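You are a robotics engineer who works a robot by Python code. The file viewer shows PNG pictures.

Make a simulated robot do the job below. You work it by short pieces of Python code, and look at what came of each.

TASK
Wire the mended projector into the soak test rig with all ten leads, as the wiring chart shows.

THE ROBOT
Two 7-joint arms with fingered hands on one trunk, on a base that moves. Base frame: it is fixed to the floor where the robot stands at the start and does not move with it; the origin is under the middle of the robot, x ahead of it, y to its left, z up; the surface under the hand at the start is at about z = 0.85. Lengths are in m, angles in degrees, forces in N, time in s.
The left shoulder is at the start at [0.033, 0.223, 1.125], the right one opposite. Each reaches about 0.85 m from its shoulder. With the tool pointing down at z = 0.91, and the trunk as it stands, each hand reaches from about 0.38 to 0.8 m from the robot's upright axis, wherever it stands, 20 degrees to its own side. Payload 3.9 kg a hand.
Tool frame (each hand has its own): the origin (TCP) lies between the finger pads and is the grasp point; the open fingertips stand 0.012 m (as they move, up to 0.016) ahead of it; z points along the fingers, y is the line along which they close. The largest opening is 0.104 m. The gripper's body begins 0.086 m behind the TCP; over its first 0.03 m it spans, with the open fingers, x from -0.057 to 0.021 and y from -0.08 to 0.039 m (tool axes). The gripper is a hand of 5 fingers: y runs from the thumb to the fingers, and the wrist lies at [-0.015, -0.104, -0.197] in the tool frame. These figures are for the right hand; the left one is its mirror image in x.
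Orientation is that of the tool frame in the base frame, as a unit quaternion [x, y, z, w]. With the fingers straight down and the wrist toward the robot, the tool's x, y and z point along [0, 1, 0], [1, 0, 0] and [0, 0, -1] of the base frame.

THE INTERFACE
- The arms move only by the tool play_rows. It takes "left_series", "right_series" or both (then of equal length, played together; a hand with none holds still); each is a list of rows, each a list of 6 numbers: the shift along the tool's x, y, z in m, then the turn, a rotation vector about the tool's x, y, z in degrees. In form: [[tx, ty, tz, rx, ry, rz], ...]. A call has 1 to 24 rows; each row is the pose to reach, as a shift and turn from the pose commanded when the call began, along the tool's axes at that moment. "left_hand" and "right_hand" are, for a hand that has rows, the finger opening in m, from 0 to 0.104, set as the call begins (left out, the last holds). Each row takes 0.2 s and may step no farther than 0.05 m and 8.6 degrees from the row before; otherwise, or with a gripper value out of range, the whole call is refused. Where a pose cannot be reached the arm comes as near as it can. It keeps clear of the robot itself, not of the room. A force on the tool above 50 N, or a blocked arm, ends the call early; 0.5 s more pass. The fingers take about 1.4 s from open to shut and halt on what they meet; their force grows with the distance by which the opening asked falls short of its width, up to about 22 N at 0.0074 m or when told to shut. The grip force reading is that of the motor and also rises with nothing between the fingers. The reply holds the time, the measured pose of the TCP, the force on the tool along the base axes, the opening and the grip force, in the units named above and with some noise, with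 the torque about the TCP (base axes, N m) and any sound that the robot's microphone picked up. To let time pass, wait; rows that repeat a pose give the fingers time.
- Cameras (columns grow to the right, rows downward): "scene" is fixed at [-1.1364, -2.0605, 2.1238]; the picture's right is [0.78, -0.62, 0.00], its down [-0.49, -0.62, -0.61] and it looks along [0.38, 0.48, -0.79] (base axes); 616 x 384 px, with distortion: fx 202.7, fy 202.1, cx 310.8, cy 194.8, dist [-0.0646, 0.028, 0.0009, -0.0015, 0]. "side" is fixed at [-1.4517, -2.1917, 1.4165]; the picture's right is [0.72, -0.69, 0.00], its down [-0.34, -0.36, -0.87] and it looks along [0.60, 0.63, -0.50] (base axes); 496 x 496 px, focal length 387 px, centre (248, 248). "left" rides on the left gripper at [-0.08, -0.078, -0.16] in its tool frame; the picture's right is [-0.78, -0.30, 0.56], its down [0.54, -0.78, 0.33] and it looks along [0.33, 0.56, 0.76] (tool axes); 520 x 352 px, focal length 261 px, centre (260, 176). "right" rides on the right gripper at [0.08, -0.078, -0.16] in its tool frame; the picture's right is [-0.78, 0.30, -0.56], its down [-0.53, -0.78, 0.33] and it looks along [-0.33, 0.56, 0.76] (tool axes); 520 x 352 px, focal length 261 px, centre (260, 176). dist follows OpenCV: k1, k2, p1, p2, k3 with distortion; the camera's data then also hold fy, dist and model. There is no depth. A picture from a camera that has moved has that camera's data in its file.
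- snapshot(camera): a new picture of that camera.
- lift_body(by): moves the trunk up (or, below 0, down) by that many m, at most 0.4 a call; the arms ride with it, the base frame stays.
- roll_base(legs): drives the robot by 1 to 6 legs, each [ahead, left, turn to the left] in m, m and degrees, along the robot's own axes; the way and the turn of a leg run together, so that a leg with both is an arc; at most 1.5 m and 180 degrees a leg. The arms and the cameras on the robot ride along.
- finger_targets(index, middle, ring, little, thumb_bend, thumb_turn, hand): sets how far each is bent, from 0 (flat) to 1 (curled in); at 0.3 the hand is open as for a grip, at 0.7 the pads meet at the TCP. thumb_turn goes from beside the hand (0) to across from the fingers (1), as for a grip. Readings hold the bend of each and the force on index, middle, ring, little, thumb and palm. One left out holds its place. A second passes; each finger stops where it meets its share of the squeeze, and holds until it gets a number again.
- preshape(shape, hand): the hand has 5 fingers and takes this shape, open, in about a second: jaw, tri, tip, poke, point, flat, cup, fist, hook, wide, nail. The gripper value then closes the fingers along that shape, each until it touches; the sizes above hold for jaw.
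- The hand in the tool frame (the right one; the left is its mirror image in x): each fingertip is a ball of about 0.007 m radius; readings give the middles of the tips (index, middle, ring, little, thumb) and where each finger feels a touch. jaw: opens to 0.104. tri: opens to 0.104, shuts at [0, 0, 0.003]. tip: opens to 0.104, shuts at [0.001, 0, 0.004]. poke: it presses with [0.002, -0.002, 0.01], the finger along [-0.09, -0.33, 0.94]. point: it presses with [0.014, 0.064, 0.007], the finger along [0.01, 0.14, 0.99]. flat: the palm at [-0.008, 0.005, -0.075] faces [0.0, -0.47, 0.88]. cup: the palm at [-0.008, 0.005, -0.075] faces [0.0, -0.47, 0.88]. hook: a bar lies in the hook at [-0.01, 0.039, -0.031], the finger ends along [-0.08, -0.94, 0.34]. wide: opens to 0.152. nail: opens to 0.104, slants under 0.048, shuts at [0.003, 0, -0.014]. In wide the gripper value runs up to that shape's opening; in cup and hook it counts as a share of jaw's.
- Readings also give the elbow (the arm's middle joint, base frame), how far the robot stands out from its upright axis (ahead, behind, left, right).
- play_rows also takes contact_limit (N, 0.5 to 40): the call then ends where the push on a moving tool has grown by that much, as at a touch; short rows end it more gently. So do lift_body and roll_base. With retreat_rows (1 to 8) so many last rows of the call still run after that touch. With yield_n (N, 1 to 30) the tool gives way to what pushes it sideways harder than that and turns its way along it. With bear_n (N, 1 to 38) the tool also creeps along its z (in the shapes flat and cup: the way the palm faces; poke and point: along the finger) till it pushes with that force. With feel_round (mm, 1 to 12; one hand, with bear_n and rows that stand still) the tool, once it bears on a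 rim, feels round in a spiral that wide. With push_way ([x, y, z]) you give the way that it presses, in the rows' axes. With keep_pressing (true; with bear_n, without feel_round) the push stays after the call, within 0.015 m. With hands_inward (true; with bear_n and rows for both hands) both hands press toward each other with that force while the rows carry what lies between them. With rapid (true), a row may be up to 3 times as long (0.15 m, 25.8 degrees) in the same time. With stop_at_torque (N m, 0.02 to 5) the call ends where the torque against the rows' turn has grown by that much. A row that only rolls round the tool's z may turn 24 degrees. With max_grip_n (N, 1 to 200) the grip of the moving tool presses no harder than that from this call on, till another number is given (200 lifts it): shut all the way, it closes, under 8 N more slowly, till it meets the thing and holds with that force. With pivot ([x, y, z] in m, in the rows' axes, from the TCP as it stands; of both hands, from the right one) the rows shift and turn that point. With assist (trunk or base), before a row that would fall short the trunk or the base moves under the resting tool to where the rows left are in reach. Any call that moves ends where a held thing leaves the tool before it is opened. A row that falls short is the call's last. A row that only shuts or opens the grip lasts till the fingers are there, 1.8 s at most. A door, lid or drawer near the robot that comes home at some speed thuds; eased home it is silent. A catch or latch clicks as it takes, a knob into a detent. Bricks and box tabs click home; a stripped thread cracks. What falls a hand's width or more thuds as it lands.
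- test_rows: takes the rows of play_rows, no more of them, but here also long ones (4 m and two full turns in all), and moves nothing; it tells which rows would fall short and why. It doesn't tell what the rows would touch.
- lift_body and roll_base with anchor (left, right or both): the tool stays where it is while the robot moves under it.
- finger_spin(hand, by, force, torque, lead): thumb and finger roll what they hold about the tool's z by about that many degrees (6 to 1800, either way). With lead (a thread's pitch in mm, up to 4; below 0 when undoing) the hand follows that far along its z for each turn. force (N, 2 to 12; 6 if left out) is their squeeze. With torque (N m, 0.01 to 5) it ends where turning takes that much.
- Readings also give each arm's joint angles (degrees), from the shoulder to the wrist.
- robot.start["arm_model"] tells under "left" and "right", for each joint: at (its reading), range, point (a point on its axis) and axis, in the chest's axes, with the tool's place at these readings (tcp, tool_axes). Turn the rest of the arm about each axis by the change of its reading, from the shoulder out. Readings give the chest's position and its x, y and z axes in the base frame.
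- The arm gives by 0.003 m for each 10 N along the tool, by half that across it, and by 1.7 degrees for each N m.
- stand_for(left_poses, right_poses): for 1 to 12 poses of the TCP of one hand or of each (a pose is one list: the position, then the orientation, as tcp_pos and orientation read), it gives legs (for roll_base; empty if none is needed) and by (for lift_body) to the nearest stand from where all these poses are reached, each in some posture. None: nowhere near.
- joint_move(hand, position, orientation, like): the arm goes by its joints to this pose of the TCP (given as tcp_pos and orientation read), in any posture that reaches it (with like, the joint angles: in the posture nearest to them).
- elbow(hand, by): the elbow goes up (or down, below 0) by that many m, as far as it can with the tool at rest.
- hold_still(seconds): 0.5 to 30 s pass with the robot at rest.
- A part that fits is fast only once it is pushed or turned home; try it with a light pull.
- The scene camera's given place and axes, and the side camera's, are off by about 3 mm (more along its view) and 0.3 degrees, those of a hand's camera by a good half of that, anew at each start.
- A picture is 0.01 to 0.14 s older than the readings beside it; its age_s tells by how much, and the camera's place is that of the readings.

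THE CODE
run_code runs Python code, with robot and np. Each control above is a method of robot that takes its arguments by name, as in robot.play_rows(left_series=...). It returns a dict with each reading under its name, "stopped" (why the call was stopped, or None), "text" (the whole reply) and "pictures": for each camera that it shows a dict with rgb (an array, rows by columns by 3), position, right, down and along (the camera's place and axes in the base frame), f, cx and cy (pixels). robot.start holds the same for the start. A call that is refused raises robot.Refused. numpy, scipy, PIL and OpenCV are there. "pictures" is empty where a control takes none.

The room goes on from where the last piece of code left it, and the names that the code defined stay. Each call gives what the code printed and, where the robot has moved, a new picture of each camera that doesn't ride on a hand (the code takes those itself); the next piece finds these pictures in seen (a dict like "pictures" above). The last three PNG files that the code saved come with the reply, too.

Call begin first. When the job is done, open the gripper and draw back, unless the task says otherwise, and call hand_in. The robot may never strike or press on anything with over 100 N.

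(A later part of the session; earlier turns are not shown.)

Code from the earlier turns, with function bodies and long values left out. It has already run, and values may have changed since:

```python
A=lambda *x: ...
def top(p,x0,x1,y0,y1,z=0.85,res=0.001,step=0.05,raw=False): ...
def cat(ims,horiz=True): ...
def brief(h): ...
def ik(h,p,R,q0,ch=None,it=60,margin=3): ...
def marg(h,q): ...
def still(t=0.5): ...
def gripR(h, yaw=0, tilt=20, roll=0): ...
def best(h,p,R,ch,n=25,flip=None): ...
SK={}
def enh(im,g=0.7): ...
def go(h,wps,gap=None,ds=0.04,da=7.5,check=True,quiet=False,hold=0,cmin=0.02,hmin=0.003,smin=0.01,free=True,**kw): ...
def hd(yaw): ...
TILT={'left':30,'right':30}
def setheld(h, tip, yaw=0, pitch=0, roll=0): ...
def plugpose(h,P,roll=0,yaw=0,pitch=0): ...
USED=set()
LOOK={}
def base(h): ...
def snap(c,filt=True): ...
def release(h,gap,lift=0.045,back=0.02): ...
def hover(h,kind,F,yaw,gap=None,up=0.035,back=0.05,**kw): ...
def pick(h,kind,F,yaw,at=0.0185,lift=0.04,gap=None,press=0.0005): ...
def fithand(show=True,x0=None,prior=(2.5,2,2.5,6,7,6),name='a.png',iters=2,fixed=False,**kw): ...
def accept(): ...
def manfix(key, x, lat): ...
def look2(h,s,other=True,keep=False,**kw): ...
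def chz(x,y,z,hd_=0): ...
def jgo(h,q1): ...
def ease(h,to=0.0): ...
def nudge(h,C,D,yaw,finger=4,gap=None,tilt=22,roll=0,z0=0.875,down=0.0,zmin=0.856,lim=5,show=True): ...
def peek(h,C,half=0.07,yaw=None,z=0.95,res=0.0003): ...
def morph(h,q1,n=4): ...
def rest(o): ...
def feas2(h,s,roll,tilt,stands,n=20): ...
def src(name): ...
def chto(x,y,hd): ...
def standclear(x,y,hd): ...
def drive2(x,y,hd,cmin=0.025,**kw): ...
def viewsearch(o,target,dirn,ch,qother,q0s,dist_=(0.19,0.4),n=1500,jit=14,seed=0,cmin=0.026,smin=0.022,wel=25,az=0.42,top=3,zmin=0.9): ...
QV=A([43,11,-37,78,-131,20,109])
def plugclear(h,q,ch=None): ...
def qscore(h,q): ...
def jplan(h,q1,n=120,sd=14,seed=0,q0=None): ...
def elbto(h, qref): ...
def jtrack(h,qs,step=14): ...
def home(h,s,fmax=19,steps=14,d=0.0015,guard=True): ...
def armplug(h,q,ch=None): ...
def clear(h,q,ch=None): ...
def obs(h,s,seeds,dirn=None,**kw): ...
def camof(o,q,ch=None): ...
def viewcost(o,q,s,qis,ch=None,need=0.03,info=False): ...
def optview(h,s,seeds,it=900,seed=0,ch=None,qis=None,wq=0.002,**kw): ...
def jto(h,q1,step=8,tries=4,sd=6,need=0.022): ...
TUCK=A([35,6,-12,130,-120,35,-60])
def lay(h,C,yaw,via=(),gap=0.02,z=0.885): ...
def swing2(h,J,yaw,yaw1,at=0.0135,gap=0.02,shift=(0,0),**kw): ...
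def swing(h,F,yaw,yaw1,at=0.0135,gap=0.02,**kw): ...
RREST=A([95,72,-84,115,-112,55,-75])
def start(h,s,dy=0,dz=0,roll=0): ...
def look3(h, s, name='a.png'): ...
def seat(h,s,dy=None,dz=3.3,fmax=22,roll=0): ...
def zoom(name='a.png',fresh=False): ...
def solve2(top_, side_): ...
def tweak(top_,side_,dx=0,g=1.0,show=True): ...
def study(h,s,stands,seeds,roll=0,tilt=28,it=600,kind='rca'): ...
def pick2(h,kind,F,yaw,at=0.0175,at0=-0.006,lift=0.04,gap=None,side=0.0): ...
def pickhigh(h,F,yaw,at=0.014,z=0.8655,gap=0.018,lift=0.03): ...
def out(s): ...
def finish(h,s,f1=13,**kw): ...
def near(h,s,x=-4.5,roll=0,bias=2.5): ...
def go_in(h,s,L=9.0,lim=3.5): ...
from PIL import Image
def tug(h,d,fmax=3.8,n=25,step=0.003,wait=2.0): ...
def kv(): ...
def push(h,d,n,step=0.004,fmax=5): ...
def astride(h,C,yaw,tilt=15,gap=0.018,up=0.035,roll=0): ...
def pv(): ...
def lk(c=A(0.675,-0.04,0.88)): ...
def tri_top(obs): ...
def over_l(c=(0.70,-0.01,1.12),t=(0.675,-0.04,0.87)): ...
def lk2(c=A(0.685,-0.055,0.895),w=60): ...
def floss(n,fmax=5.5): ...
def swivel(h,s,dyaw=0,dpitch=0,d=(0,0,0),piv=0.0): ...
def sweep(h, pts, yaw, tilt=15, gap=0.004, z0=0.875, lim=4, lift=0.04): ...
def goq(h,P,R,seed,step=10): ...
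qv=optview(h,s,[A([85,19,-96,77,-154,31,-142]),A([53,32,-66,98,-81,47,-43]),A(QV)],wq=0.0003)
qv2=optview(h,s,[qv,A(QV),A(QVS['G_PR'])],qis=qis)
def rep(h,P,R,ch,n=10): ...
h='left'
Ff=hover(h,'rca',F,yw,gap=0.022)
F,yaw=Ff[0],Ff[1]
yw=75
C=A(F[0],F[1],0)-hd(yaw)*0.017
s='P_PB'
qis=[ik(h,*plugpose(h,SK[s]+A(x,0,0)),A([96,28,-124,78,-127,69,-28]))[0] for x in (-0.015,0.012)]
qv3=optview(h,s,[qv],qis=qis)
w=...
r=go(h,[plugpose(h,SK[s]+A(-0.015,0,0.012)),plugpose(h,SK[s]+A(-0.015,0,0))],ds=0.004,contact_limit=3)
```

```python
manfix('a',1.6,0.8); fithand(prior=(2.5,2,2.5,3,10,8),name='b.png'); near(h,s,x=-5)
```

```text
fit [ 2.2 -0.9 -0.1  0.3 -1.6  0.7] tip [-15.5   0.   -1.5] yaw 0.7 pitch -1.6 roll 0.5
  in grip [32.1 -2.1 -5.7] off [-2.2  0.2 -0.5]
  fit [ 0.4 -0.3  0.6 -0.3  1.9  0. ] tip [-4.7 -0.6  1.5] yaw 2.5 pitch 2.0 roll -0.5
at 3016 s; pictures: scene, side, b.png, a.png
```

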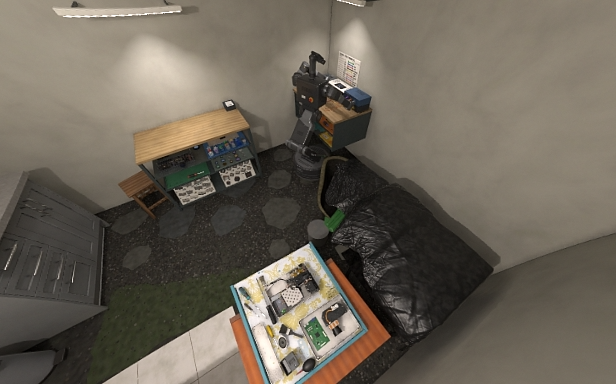

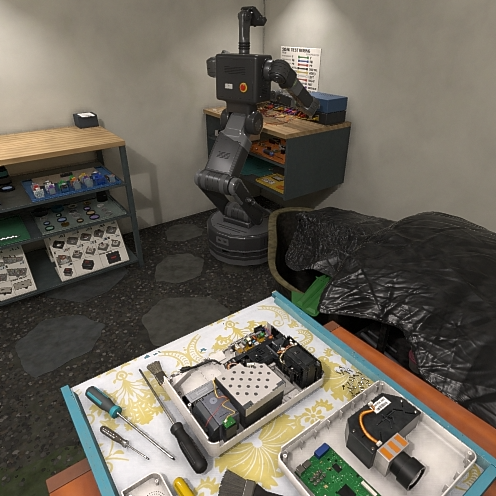

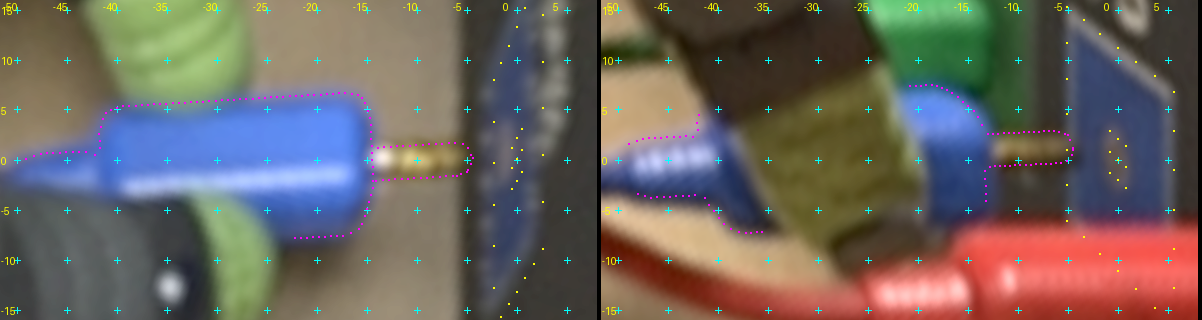

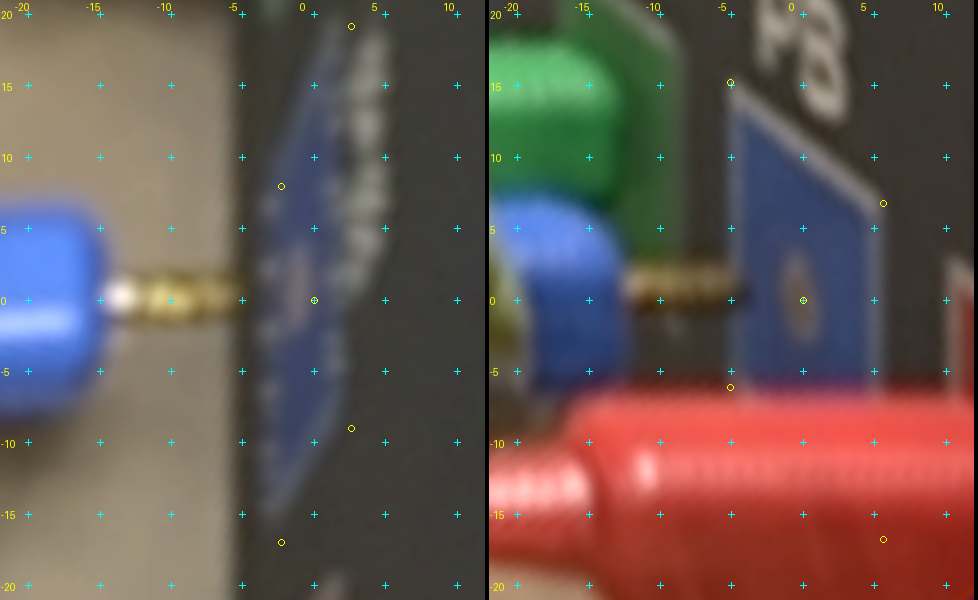

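```python
accept(); tweak(-0.4,0.6,show=False); go_in(h,s,lim=4.5)
```

```text
in grip [32.5 -2.5 -4.4] off [-2.5  0.4 -0.8]
move 0.78 -0.88
0 read [-0.3  0.3 -0.9] F [-1.8 -0.4  0.4] gf 10.0
1 read [ 2.1 -1.7  0.6] F [-1.  -0.7  1.1] gf 10.0
2 read [ 4.1 -0.7  0.3] F [ 0.3 -0.3 -0.6] gf 9.8
3 read [ 3.5 -0.3  1.4] F [-2.4 -0.  -0.7] gf 21.8
4 read [ 3.8 -1.5  0.6] F [-4.6 -0.6 -0.1] gf 22.4
at 3023 s; pictures: scene, side, a.png
```

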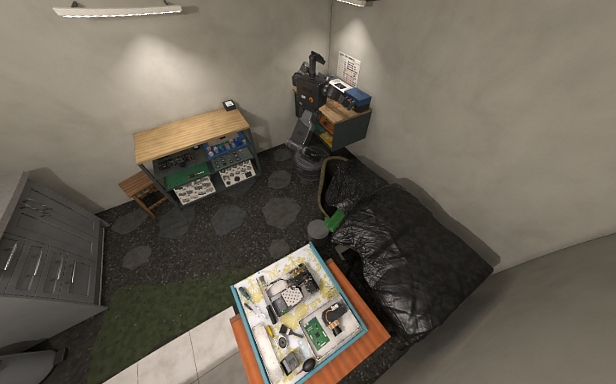

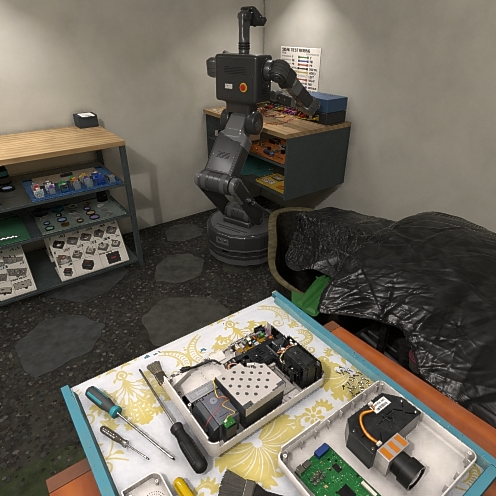

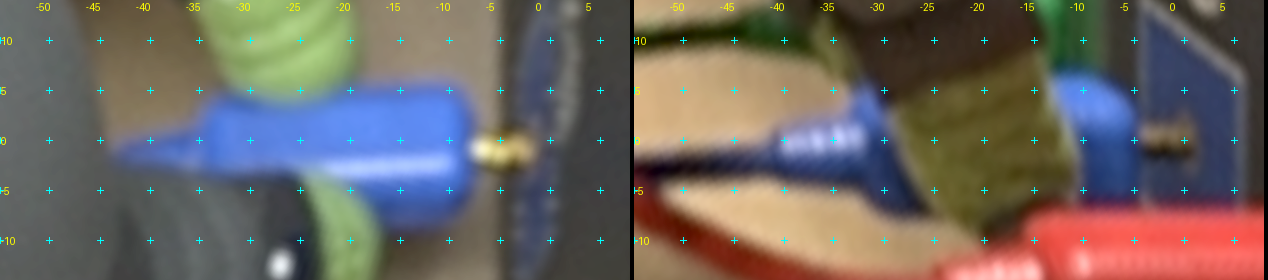

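```python
P,R=base(h); go(h,(P+A(0,-0.0003,0),R),check=False,free=False,quiet=True,hold=1)
print(home(h,s,fmax=13,steps=8,guard=False)); look3(h,s)
```

```text
0 read [5.1 1.  0.4] F [-5.2  0.5  0.5] gf 22.0
1 read [5.9 1.7 1. ] F [-6.3  0.   1.3] gf 21.7
2 read [5.  1.4 1.3] F [-9.1  1.1  0.3] gf 21.7
3 read [6.2 1.6 1. ] F [-10.4   0.1   2.5] gf 22.1
4 read [6.7 1.5 1.2] F [-11.7   0.7   2.1] gf 22.4
  >> heard: snap
5 read [11.9  0.9  0.9] F [-9.3  0.   1.9] gf 21.5
6 read [12.6  1.7  1.2] F [-9.6  0.9  2.5] gf 21.9
True
at 3028 s; pictures: scene, side, a.png
```

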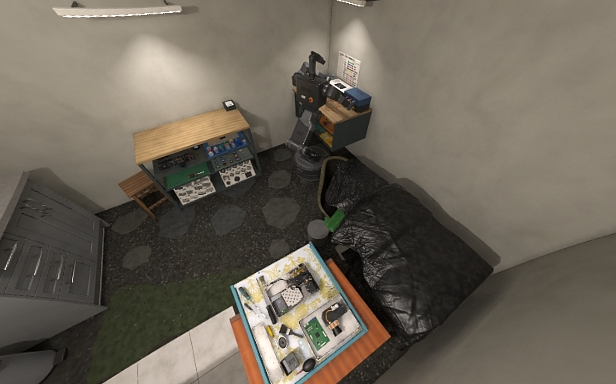

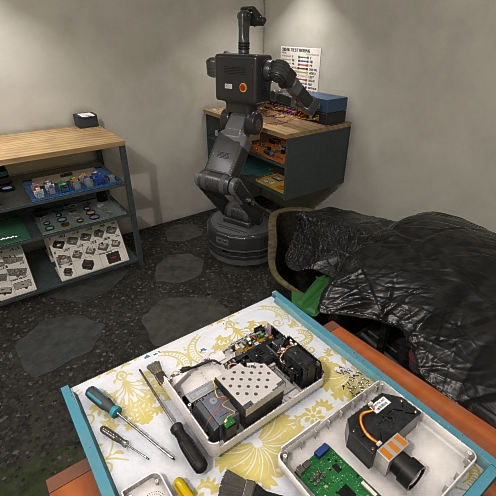

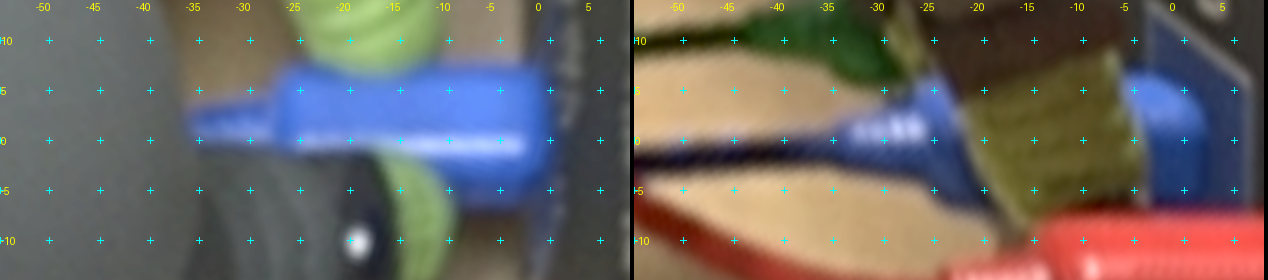

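```python
USED.add(s); release(h,0.019,**out(s)); look3(h,s,name='b.png'); print(len(USED))
jto('right',A(RREST),step=10)
F=(0.521,0.187); yw=86
go(h,[(A(0.68,0.05,0.95),gripR(h,10,27)),(A(0.58,0.11,0.95),gripR(h,55,27)),(A(0.52,0.135,0.94),gripR(h,yw,27))],quiet=True); brief(h)
Ff=hover(h,'rca',F,yw,gap=0.022); Image.fromarray(snap(h)['rgb']).resize((1040,704)).save('c.png')
```

```text
eased [0.2 1.7 3. ]
left tcp [0.7542 0.0266 0.8886] F [-0.4  0.2  0.1] gap 0.0193 gf 0.1 ff [0.0, 0.0, 0.1, 0.0, 0.0, 0.0] elb [0.42 0.04 1.21] q [95.9, 26.2, -123.1, 82.2, -129.7, 70.9, -23.6] stop: None
left tcp [0.7325 0.0278 0.9284] F [ 1.1 -0.5  0.3] gap 0.0193 gf 0.0 ff [0.0, 0.0, 0.1, 0.1, 0.1, 0.0] elb [0.4  0.06 1.23] q [101.0, 30.5, -122.3, 90.4, -128.3, 74.8, -24.0] stop: None
17
  via [  84.   46.  -83.  112. -106.   43.  -28.] score 0.033 cap 0.032
right tcp [ 0.8199 -0.4628  1.1087] F [-0.3 -0.   1. ] gap 0.0188 gf 0.0 ff [0.1, 0.0, 0.0, 0.0, 0.0, 0.1] elb [ 0.55 -0.85  1.21] q [94.3, 71.8, -83.1, 115.0, -112.3, 55.3, -75.0] stop: None
left tcp [0.5211 0.1342 0.9402] F [ 0.9 -0.1  0.2] gap 0.0193 gf 0.1 ff [0.1, 0.1, 0.0, 0.1, 0.1, 0.0] elb [0.35 0.09 1.23] q [101.1, 41.5, -121.6, 84.6, -91.7, 109.1, 24.4] stop: None
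left tcp [0.5165 0.1364 0.8973] F [0.7 0.1 0.3] gap 0.0213 gf 0.1 ff [0.1, 0.1, 0.1, 0.0, 0.1, 0.1] elb [0.35 0.09 1.21] q [96.2, 40.6, -122.3, 82.4, -93.8, 104.9, 25.1] stop: None
  plug front [0.5214 0.1857 0.8561] yaw 89.7 score 186 []
at 3051 s; pictures: scene, side, b.png, a.png, c.png
```

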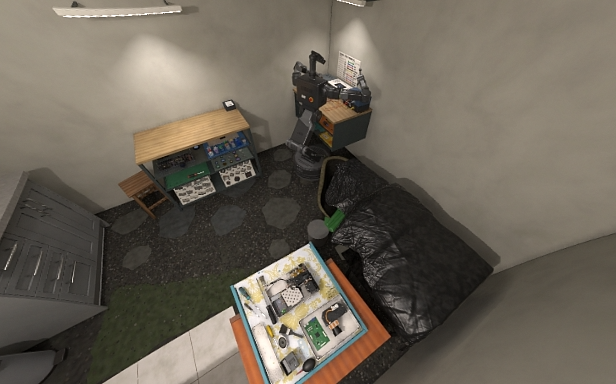

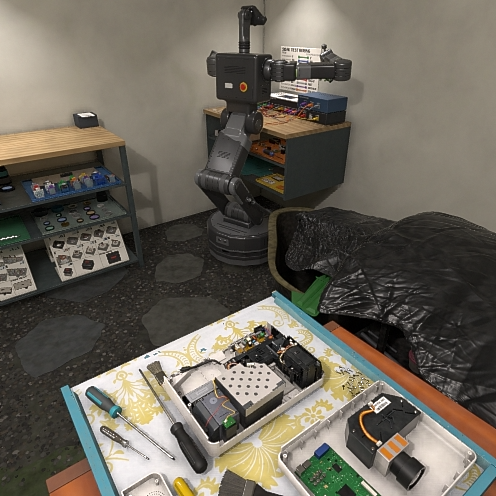

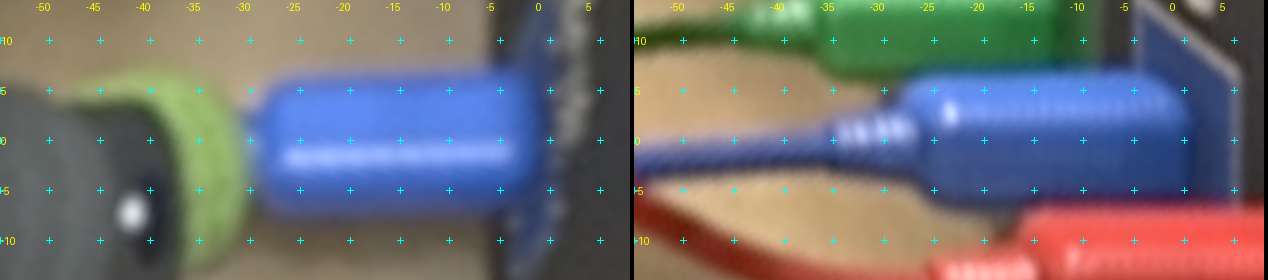

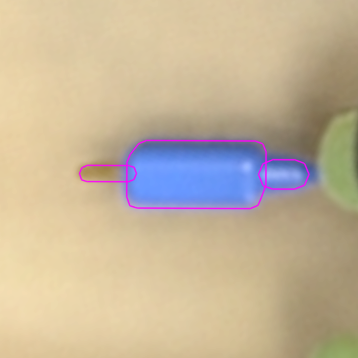

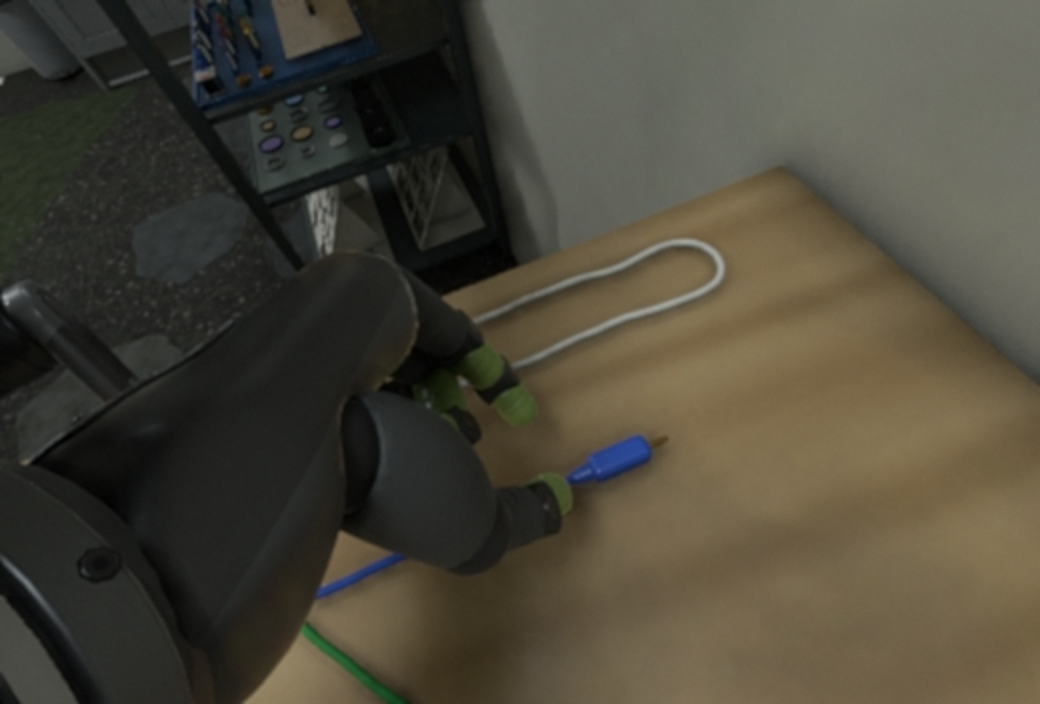

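```python
F,yaw=Ff[0],Ff[1]; yw=88
C=A(F[0],F[1],0)-hd(yaw)*0.017
pick(h,'rca',C+hd(yw)*0.017,yw,at=0.017,gap=0.022,press=0.0005,lift=0.04).save('a.png')
setheld(h,(30.5,-1.5,-5),yaw=-1); s='G_PB'; LOOK.clear()
qis=[ik(h,*plugpose(h,SK[s]+A(x,0,0)),A([96,28,-124,78,-127,69,-28]))[0] for x in (-0.015,0.012)]
print([q.round() for q in qis],[plugclear(h,q) for q in qis],[clear(h,q) for q in qis])
qv4=optview(h,s,[qv2,A(QV)],qis=qis); print(qv4.round())
```

```text
>> stopped in row 9 (left hand): the force on the tool changed by as much as was asked; the commanded pose now lies on the row's line, as far along as the tool got
left tcp [0.5214 0.1673 0.863 ] F [-0.3 -0.6  0.4] gap 0.0223 gf 0.0 ff [0.0, 0.0, 0.1, 0.0, 0.9, 0.0] elb [0.36 0.09 1.19] q [91.3, 39.0, -122.6, 72.3, -95.1, 100.8, 20.3] stop: stopped in row 9 (left hand): the force on the tool changed by as much as was asked; the commanded pose now lies on the row's line, as far along as the tool got
left tcp [0.5215 0.1672 0.8629] F [0.6 0.8 2.4] gap 0.0073 gf 3.3 ff [2.9, 0.0, 0.0, 0.0, 4.2, 0.0] elb [0.36 0.09 1.19] q [91.2, 39.0, -122.6, 72.2, -95.1, 100.8, 20.2] stop: None
left tcp [0.5215 0.1672 0.8627] F [-0.5 -0.1  1.1] gap 0.0085 gf 9.8 ff [9.0, 0.0, 0.0, 0.0, 10.5, 0.1] elb [0.36 0.09 1.19] q [91.2, 39.0, -122.6, 72.3, -95.1, 100.8, 20.3] stop: None
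left tcp [0.5219 0.1667 0.9025] F [0.  0.  0.8] gap 0.0085 gf 9.7 ff [9.3, 0.0, 0.0, 0.0, 9.4, 0.1] elb [0.35 0.09 1.21] q [95.8, 41.1, -121.7, 76.1, -94.4, 105.0, 20.8] stop: None
[array([  95.,   39., -126.,   68., -126.,   51.,  -44.]), array([  93.,   34., -125.,   59., -122.,   50.,  -49.])] [np.float64(0.01868662761454215), np.float64(0.018314112947946534)] [np.float64(0.0657220856658539), np.float64(0.040542952608610724)]
   cost 7.04 pen 0.00 D 0.31 el 17 az 24 uv [66. 50.] cl [0.082 0.065 0.032 0.039 0.048] q [  53.  -16.  -72.   60. -127.   16.    6.] cam [ 0.643 -0.075  0.973]
   cost 7.83 pen 0.00 D 0.35 el 20 az 21 uv [51. 66.] cl [0.09  0.133 0.032 0.184 0.076] q [  51.  -15.  -41.   63. -152.   16.  105.] cam [ 0.646 -0.104  1.001]
[  53.  -16.  -72.   60. -127.   16.    6.]
at 3061 s; pictures: scene, side, a.png
```

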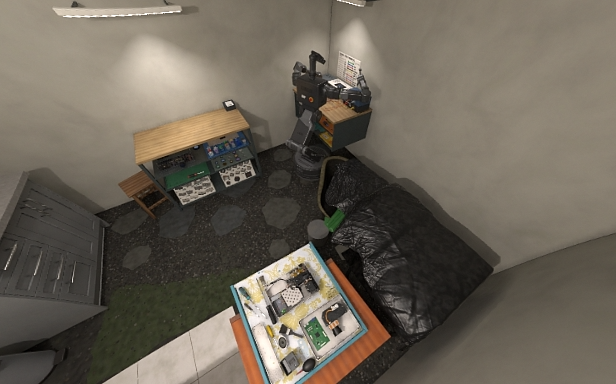

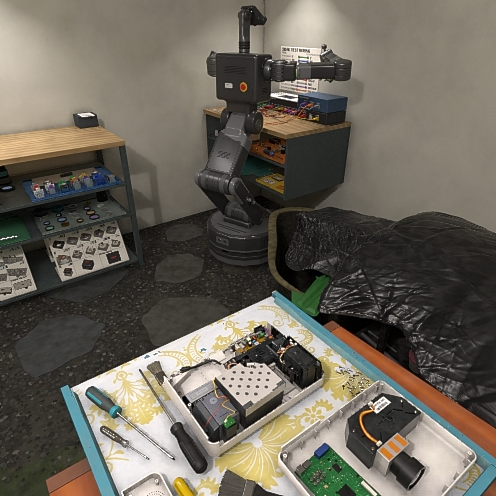

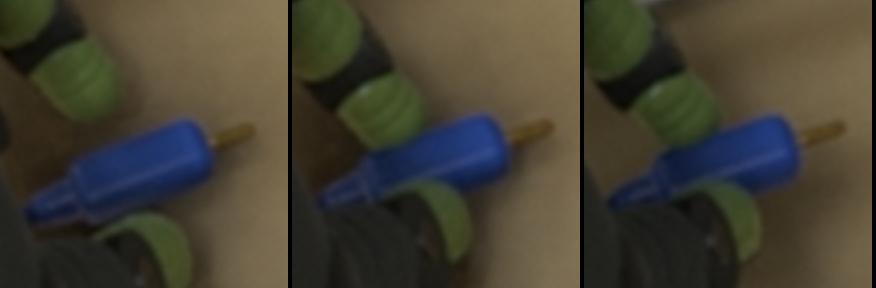

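```python
w=[(A(0.54,0.175,0.918),gripR(h,80,27)),(A(0.59,0.19,0.92),gripR(h,45,27)),(A(0.66,0.198,0.92),gripR(h,10,27)),plugpose(h,SK[s]+A(-0.025,0,0.02)),plugpose(h,SK[s]+A(-0.015,0,0))]
r=go(h,w,ds=0.012,da=6,contact_limit=4); still(); brief(h)
if not r['stopped']:
    jto('right',qv4,step=10); look2(h,s,prior=(2.5,2,2.5,3,10,8))
```

```text
left tcp [0.7289 0.2006 0.8887] F [-0.7  0.6 -0.2] gap 0.0085 gf 10.0 ff [9.7, 0.1, 0.1, 0.0, 9.8, 0.0] elb [0.35 0.09 1.19] q [93.0, 40.7, -120.6, 68.4, -128.8, 53.5, -46.7] stop: None
left tcp [0.7262 0.2    0.8896] F [ 0.4 -0.  -0.1] gap 0.0085 gf 9.9 ff [9.8, 0.0, 0.0, 0.0, 9.8, 0.0] elb [0.35 0.09 1.19] q [93.0, 40.7, -120.6, 68.2, -128.8, 53.4, -46.7] stop: None
  via [  76.   25.  -79.   83. -113.   41.  -17.] score 0.022 cap 0.033
  via [ 86.  29. -79.  83. -95.  64. -36.] score 0.024 cap 0.033
right tcp [0.5709 0.1091 0.9802] F [-0.1  0.6  0. ] gap 0.0188 gf 0.1 ff [0.1, 0.0, 0.0, 0.0, 0.0, 0.0] elb [ 0.53 -0.42  1.01] q [54.0, -15.7, -74.1, 59.0, -128.3, 15.2, 9.0] stop: None
  no fix left
  no fix right
  fit [-0.5 -1.1  0.8  0.5  0.6  2.6] tip [-15.7   0.9   1. ] yaw 2.9 pitch 0.7 roll 0.3
at 3088 s; pictures: scene, side, a.png
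```

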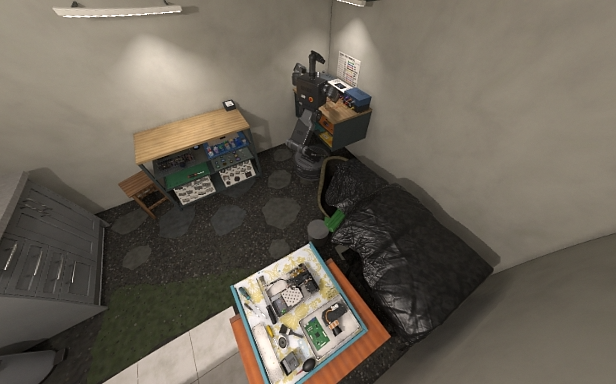

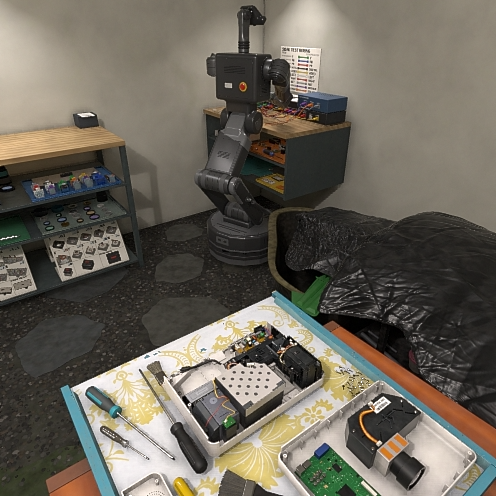

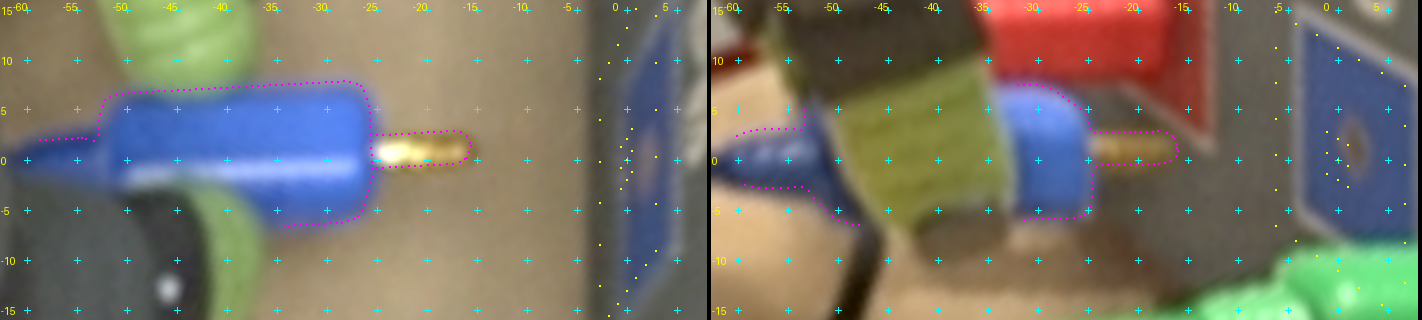

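```python
manfix('b',2.0,-0.5); manfix('a',1.8,1.2); fithand(prior=(2.5,2,2.5,3,10,8),name='b.png'); near(h,s,x=-5)
```

```text
fit [-0.2 -0.6 -0.5 -0.2  0.7  2.5] tip [-17.3   1.9  -0.5] yaw 2.8 pitch 0.7 roll -0.4
  in grip [30.3 -1.1 -5.2] off [-2.1  1.  -0.4]
  fit [ 0.5 -0.2  0.1 -0.1  0.4 -0.6] tip [-4.6 -0.2  0.4] yaw 1.8 pitch 0.5 roll -0.1
at 3090 s; pictures: scene, side, b.png, a.png
```

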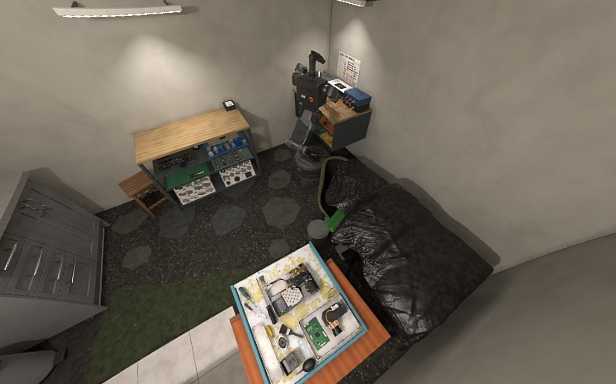

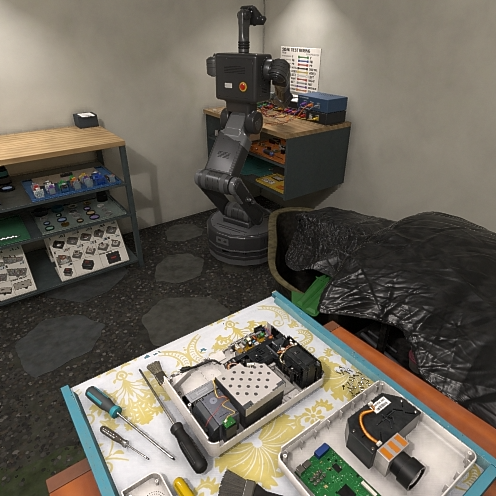

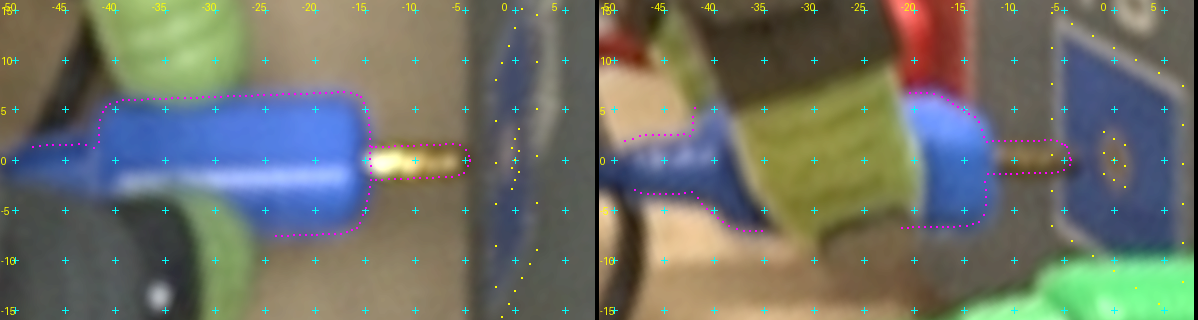

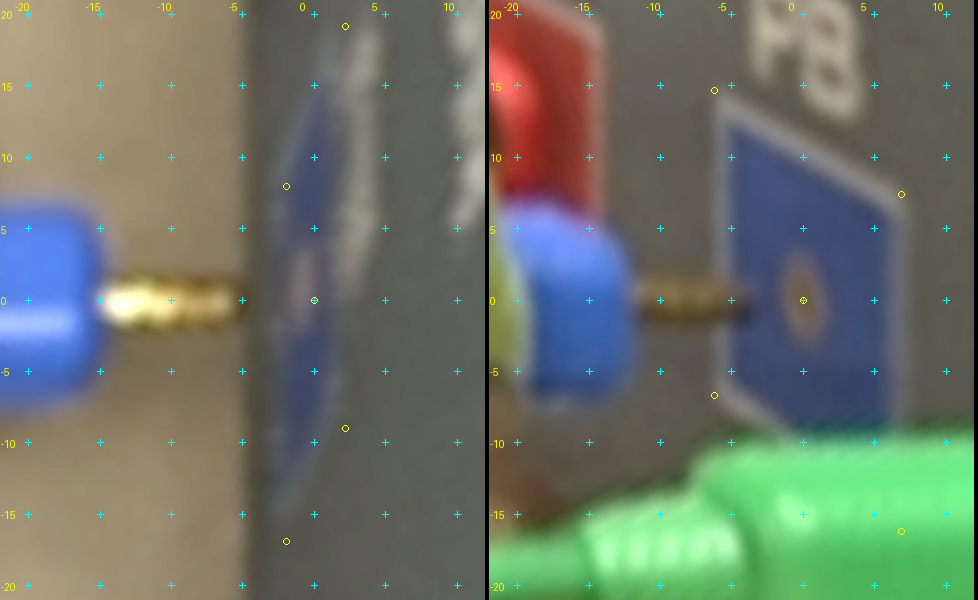

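```python
accept(); tweak(-0.7,0.0,show=False); go_in(h,s,lim=4.5)
```

```text
in grip [30.8 -1.5 -4.9] off [-2.3  0.7 -0.5]
move 0.81 -0.26
0 read [ 0.1 -0.3  0.2] F [-0.   0.8  0.2] gf 9.8
1 read [0.4 0.1 0.1] F [-2.1 -0.2  0.7] gf 9.5
2 read [ 2.3 -0.8  0.7] F [-2.3  0.8  0. ] gf 21.9
3 read [3.8 1.1 1. ] F [-4.6 -0.4  0.2] gf 21.8
at 3095 s; pictures: scene, side, a.png
```

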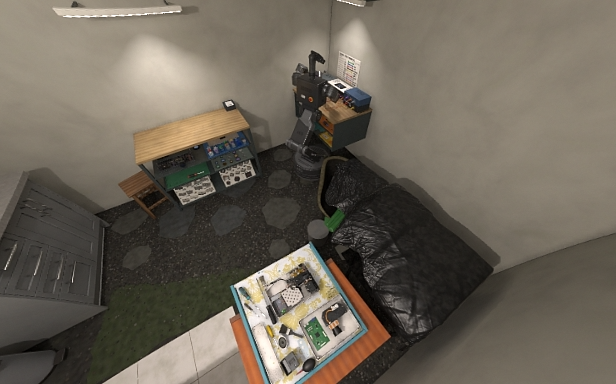

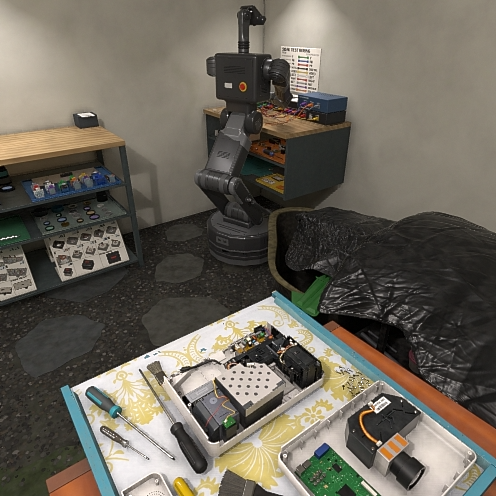

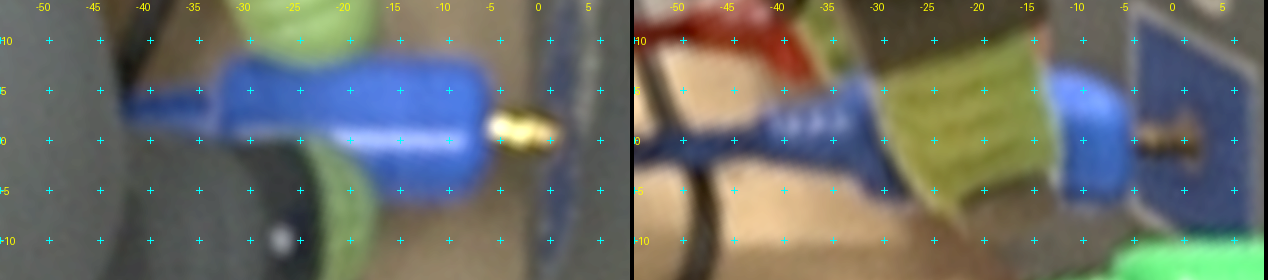

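```python
P,R=base(h); go(h,(P+A(0,-0.0009,-0.0003),R),check=False,free=False,quiet=True,hold=1)
print(home(h,s,fmax=13,steps=8,guard=False)); look3(h,s)
```

```text
0 read [ 4.5 -0.1  0.9] F [-5.5  1.4 -0.3] gf 22.0
1 read [4.2 0.4 0.7] F [-5.6  1.   0.7] gf 22.2
2 read [ 6.2  0.8 -0.1] F [-7.6  1.   1.9] gf 22.0
3 read [ 6.1  0.8 -0.4] F [-9.5  0.3  0.5] gf 21.5
  >> heard: snap
4 read [10.6  1.9  1.1] F [-7.7  0.6  1.3] gf 22.2
5 read [10.3  0.5  0.5] F [-8.3  0.8  0.5] gf 22.1
True
at 3100 s; pictures: scene, side, a.png
```

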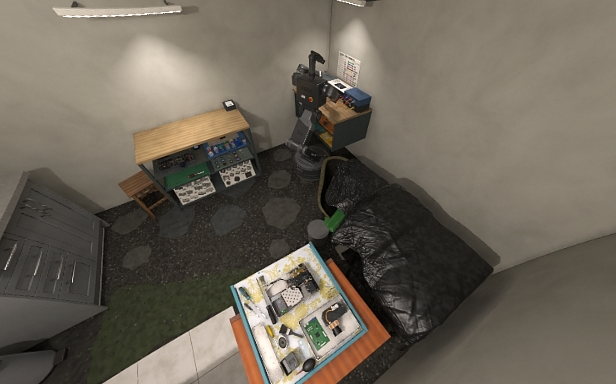

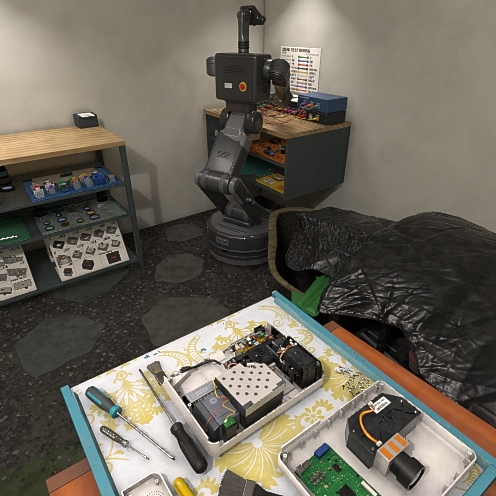

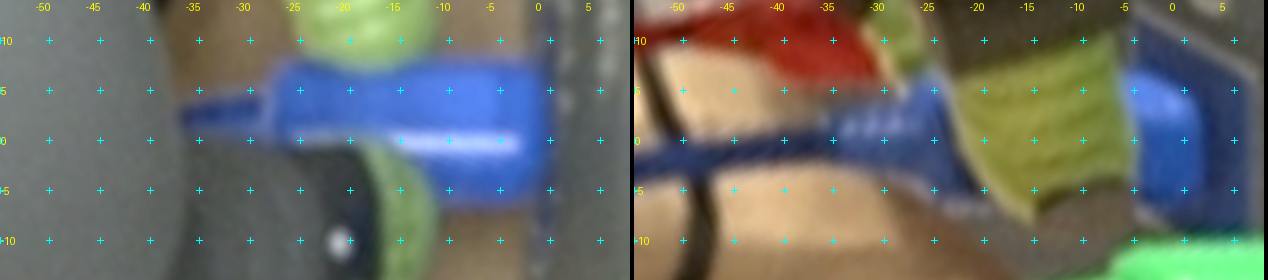

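```python
home(h,s,fmax=9.5,steps=2,guard=False); USED.add(s); release(h,0.019,**out(s)); look3(h,s); print(len(USED))
P,R=base(h); go(h,(A(0.752,0.20,0.93),R),ds=0.006,contact_limit=4,quiet=True); still()
p=snap(h); print(p['position'])
im=enh(top(p,0.725,0.79,0.12,0.32,z=0.8836,res=0.00015,step=0.01),0.8); im.save('b.png')
```

```text
0 read [10.7  0.7  0.7] F [-10.1  -0.3   3.1] gf 22.2
eased [-0.3  2.4 -0.1]
left tcp [0.7555 0.1989 0.8908] F [ 0.1 -0.2  1.1] gap 0.0188 gf 0.0 ff [0.0, 0.0, 0.1, 0.0, 0.0, 0.0] elb [0.38 0.07 1.19] q [91.1, 35.4, -119.2, 60.0, -125.4, 52.5, -51.1] stop: None
left tcp [0.7346 0.1997 0.9298] F [ 0.4 -0.7 -0.4] gap 0.0188 gf 0.0 ff [0.1, 0.0, 0.0, 0.0, 0.1, 0.0] elb [0.35 0.09 1.21] q [96.7, 40.9, -119.0, 69.5, -125.8, 57.2, -51.2] stop: None
18
[0.7534 0.1216 1.1072]
at 3109 s; pictures: scene, side, a.png, b.png
```

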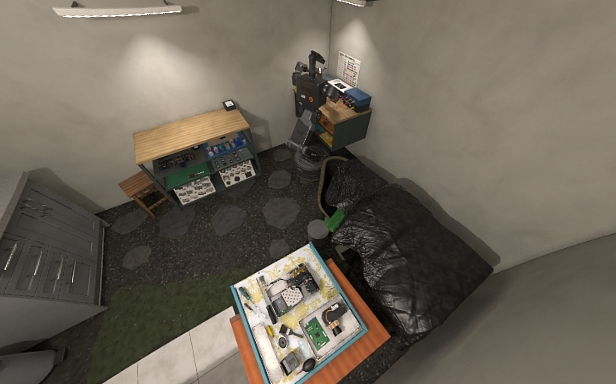

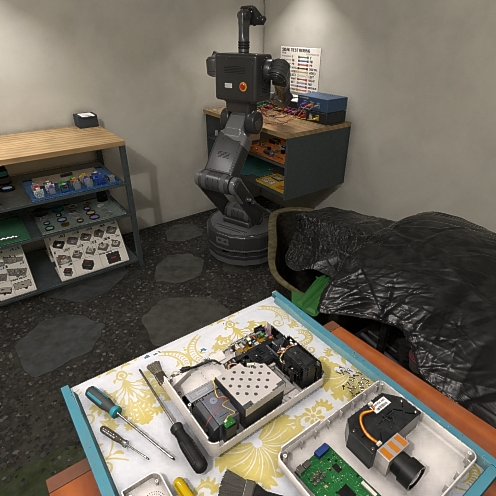

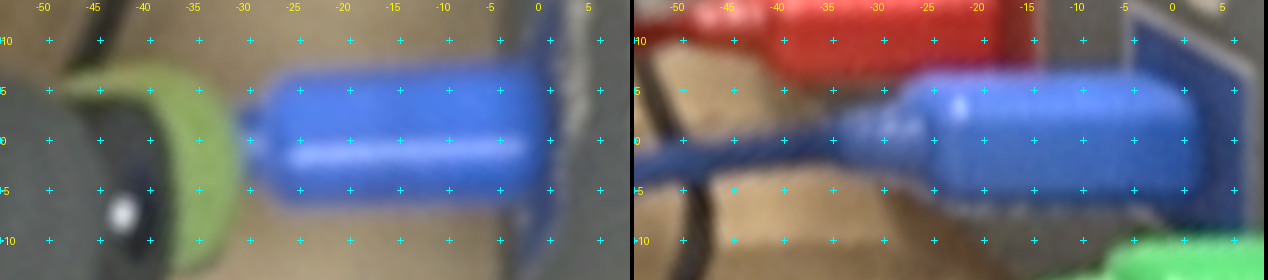

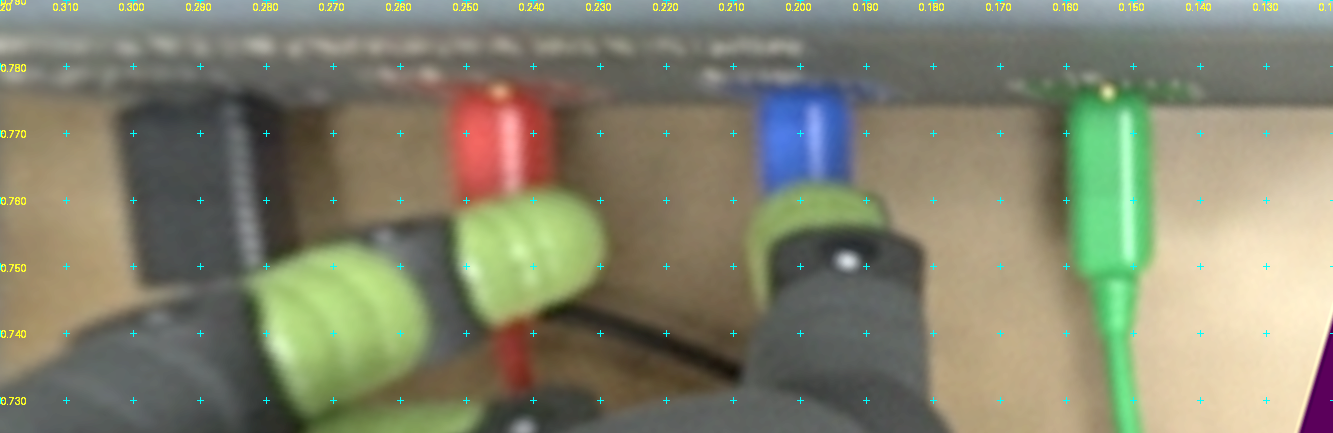

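```python
jto('right',A(RREST),step=10)
P,R=base('left'); go('left',(A(0.70,0.17,0.98),R),quiet=True)
jto('left',A(TUCK),step=10)
def rep2(h,P,R,ch,n=12,k=2):
    qs=best(h,P,R,ch,n)
    if not qs: return 'none'
    sc=[(min(marg(h,q)/400,clear(h,q,ch)),q) for q in qs]; sc.sort(key=lambda c:-c[0]); o=[]
    for fl in (1,-1):
        c=[q for _,q in sc if q[5]*fl>0]
        if c: q=c[0]; o.append('%s m%.0f c%.3f'%(q.round(0),marg(h,q),clear(h,q,ch)))
    return ' | '.join(o)
h='left'
for st in [(0.02,-0.40,20),(0.02,-0.40,0),(0.06,-0.33,0),(0.02,-0.28,10),(0.10,-0.40,0)]:
    ch=chz(st[0],st[1],1.196,st[2]); print(st)
    for P,yw,t in [((0.443,-0.092,0.8625),-90,27),((0.411,-0.091,0.8625),-90,27),((0.411,-0.091,0.8625),-90,40)]:
        print('   ',P,t,rep2(h,A(P),gripR(h,yw,t),ch))
```

```text
via [  75.   27.  -75.   88. -123.   37.  -25.] score 0.042 cap 0.036
right tcp [ 0.8168 -0.4637  1.1097] F [ 0.1 -0.6  0.8] gap 0.0188 gf 0.1 ff [0.0, 0.0, 0.0, 0.1, 0.0, 0.1] elb [ 0.55 -0.85  1.2 ] q [90.6, 72.3, -79.0, 115.6, -112.7, 56.0, -75.4] stop: None
  via [  70.   27.  -65.  108. -123.   51.  -54.] score 0.036 cap 0.031
left tcp [ 0.5918 -0.2273  1.3681] F [-0.4  0.5 -0.4] gap 0.0188 gf 0.0 ff [0.0, 0.0, 0.0, 0.0, 0.0, 0.0] elb [ 0.35 -0.07  0.94] q [35.9, 9.2, -13.9, 130.1, -122.1, 32.0, -55.8] stop: None
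(0.02, -0.4, 20)
    (0.443, -0.092, 0.8625) 27 [  85.   51. -110.   96.  -92.   21. -148.] m24 c0.049 | [  90.   50. -117.   96.   91.  -17.   32.] m30 c0.049
    (0.411, -0.091, 0.8625) 27 [  72.   57.  -94.  103. -101.   28. -146.] m26 c0.049 | [  90.   54. -118.  103.   83.  -17.   39.] m29 c0.049
    (0.411, -0.091, 0.8625) 40 [  84.   56. -114.   96.  -41.   16.  167.] m5 c0.034 | [  75.   57. -102.   96.  123.  -21.   -1.] m41 c0.034
(0.02, -0.4, 0)
    (0.443, -0.092, 0.8625) 27 [  52.   82.  -77.  112. -110.   22. -135.] m32 c0.049 | [  86.   81. -115.  112.   67.  -17.   51.] m32 c0.049
    (0.411, -0.091, 0.8625) 27 [  72.   86. -102.  117. -117.   18. -127.] m27 c0.049 | [  90.   86. -121.  117.   61.  -17.   55.] m26 c0.049
    (0.411, -0.091, 0.8625) 40 [ 61.  86. -95. 110. -46.  11. 167.] m5 c0.034 | [  71.   86. -106.  110.  137.  -10.  -15.] m27 c0.034
(0.06, -0.33, 0)
    (0.443, -0.092, 0.8625) 27 [  53.   80.  -83.  125. -143.   29. -101.] m19 c0.049 | [  80.   79. -112.  125.   31.  -26.   89.] m19 c0.049
    (0.411, -0.091, 0.8625) 27 [  58.   84.  -92.  131. -152.   28.  -93.] m12 c0.049 | [ 33.  83. -66. 131.  32. -29.  82.] m13 c0.049
    (0.411, -0.091, 0.8625) 40 [  45.   86.  -84.  124. -147.    9.  -93.] m17 c0.034 | [  84.   85. -124.  124.   12.   -8.  109.] m20 c0.034
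(0.02, -0.28, 10)
    (0.443, -0.092, 0.8625) 27 [  25.   39.  -35.  114. -135.   61. -137.] m29 c0.049 | [  78.   54. -104.  114.   40.  -32.   85.] m30 c0.049
    (0.411, -0.091, 0.8625) 27 [  13.   31.  -20.  120. -139.   70. -146.] m24 c0.049 | [  95.   52. -128.  120.   21.  -28.  111.] m19 c0.049
    (0.411, -0.091, 0.8625) 40 [  12.   39.  -23.  115. -122.   54. -146.] m26 c0.034 | [  74.   61. -107.  115.   36.  -16.   90.] m29 c0.034
(0.1, -0.4, 0)
    (0.443, -0.092, 0.8625) 27 [  84.   93. -118.  125. -126.   17. -122.] m19 c0.049 | [  87.   94. -121.  125.   54.  -17.   58.] m19 c0.049
    (0.411, -0.091, 0.8625) 27 [  78.   98. -115.  129. -131.   15. -120.] m15 c0.049 | [  85.   99. -121.  129.   51.  -16.   57.] m15 c0.049
    (0.411, -0.091, 0.8625) 40 [  86.   99. -126.  121.  -41.    9.  155.] m17 c0.034 | [   9.   98.  -57.  121. -137.   -9. -104.] m23 c0.034
at 3147 s; pictures: scene, side
```

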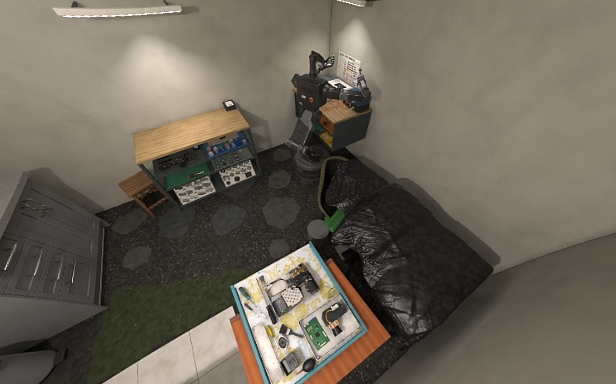

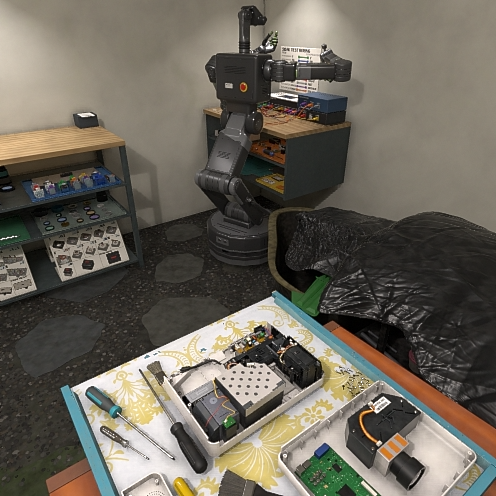

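```python
drive2(0.02,-0.40,20)
h='left'; TILT[h]=27; F=(0.444,-0.107); yw=-90
seedW=A([85,51,-110,96,-92,21,-148])
R=gripR(h,yw,27); P=A(F[0],F[1],0.8625+0.075)-hd(yw)*0.05
goq(h,P,R,seedW); brief(h)
Ff=hover(h,'rca',F,yw,gap=0.022); Image.fromarray(snap(h)['rgb']).resize((1040,704)).save('b.png')
```

```text
left clear 0.080 tcp [ 0.371 -0.229  1.369] elb [ 0.13 -0.07  0.94]
   right clear 0.087 tcp [ 0.595 -0.466  1.111] elb [ 0.32 -0.85  1.21]
base [ 0.0215 -0.3994 19.95  ] None [0.553, 0.361, 0.329, 0.6]
target [  92.   55. -107.   95.  -76.   30. -161.] 0.0 11
  via [  64.   32.  -60.  113.  -99.   31. -108.] score 0.073 cap 0.045
left tcp [ 0.4441 -0.0572  0.9354] F [-1.1  0.6 -0.2] gap 0.0188 gf 0.1 ff [0.0, 0.1, 0.1, 0.0, 0.1, 0.0] elb [0.06 0.13 1.19] q [92.7, 55.5, -107.7, 95.5, -75.2, 29.9, -161.2] stop: None
left tcp [ 0.4441 -0.0563  0.9376] F [-0.2 -0.2 -0.4] gap 0.0188 gf 0.0 ff [0.0, 0.1, 0.0, 0.0, 0.0, 0.0] elb [0.06 0.13 1.19] q [92.9, 55.6, -107.6, 95.7, -75.3, 30.1, -161.0] stop: None
left tcp [ 0.4434 -0.055   0.8974] F [-0.2 -0.1  0. ] gap 0.0211 gf 0.0 ff [0.0, 0.0, 0.0, 0.0, 0.0, 0.0] elb [0.06 0.13 1.18] q [87.8, 54.2, -107.7, 93.4, -76.4, 26.3, -163.1] stop: None
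  plug front [ 0.4437 -0.1063  0.8561] yaw -87.7 score 172 []
at 3170 s; pictures: scene, side, a.png, b.png
```

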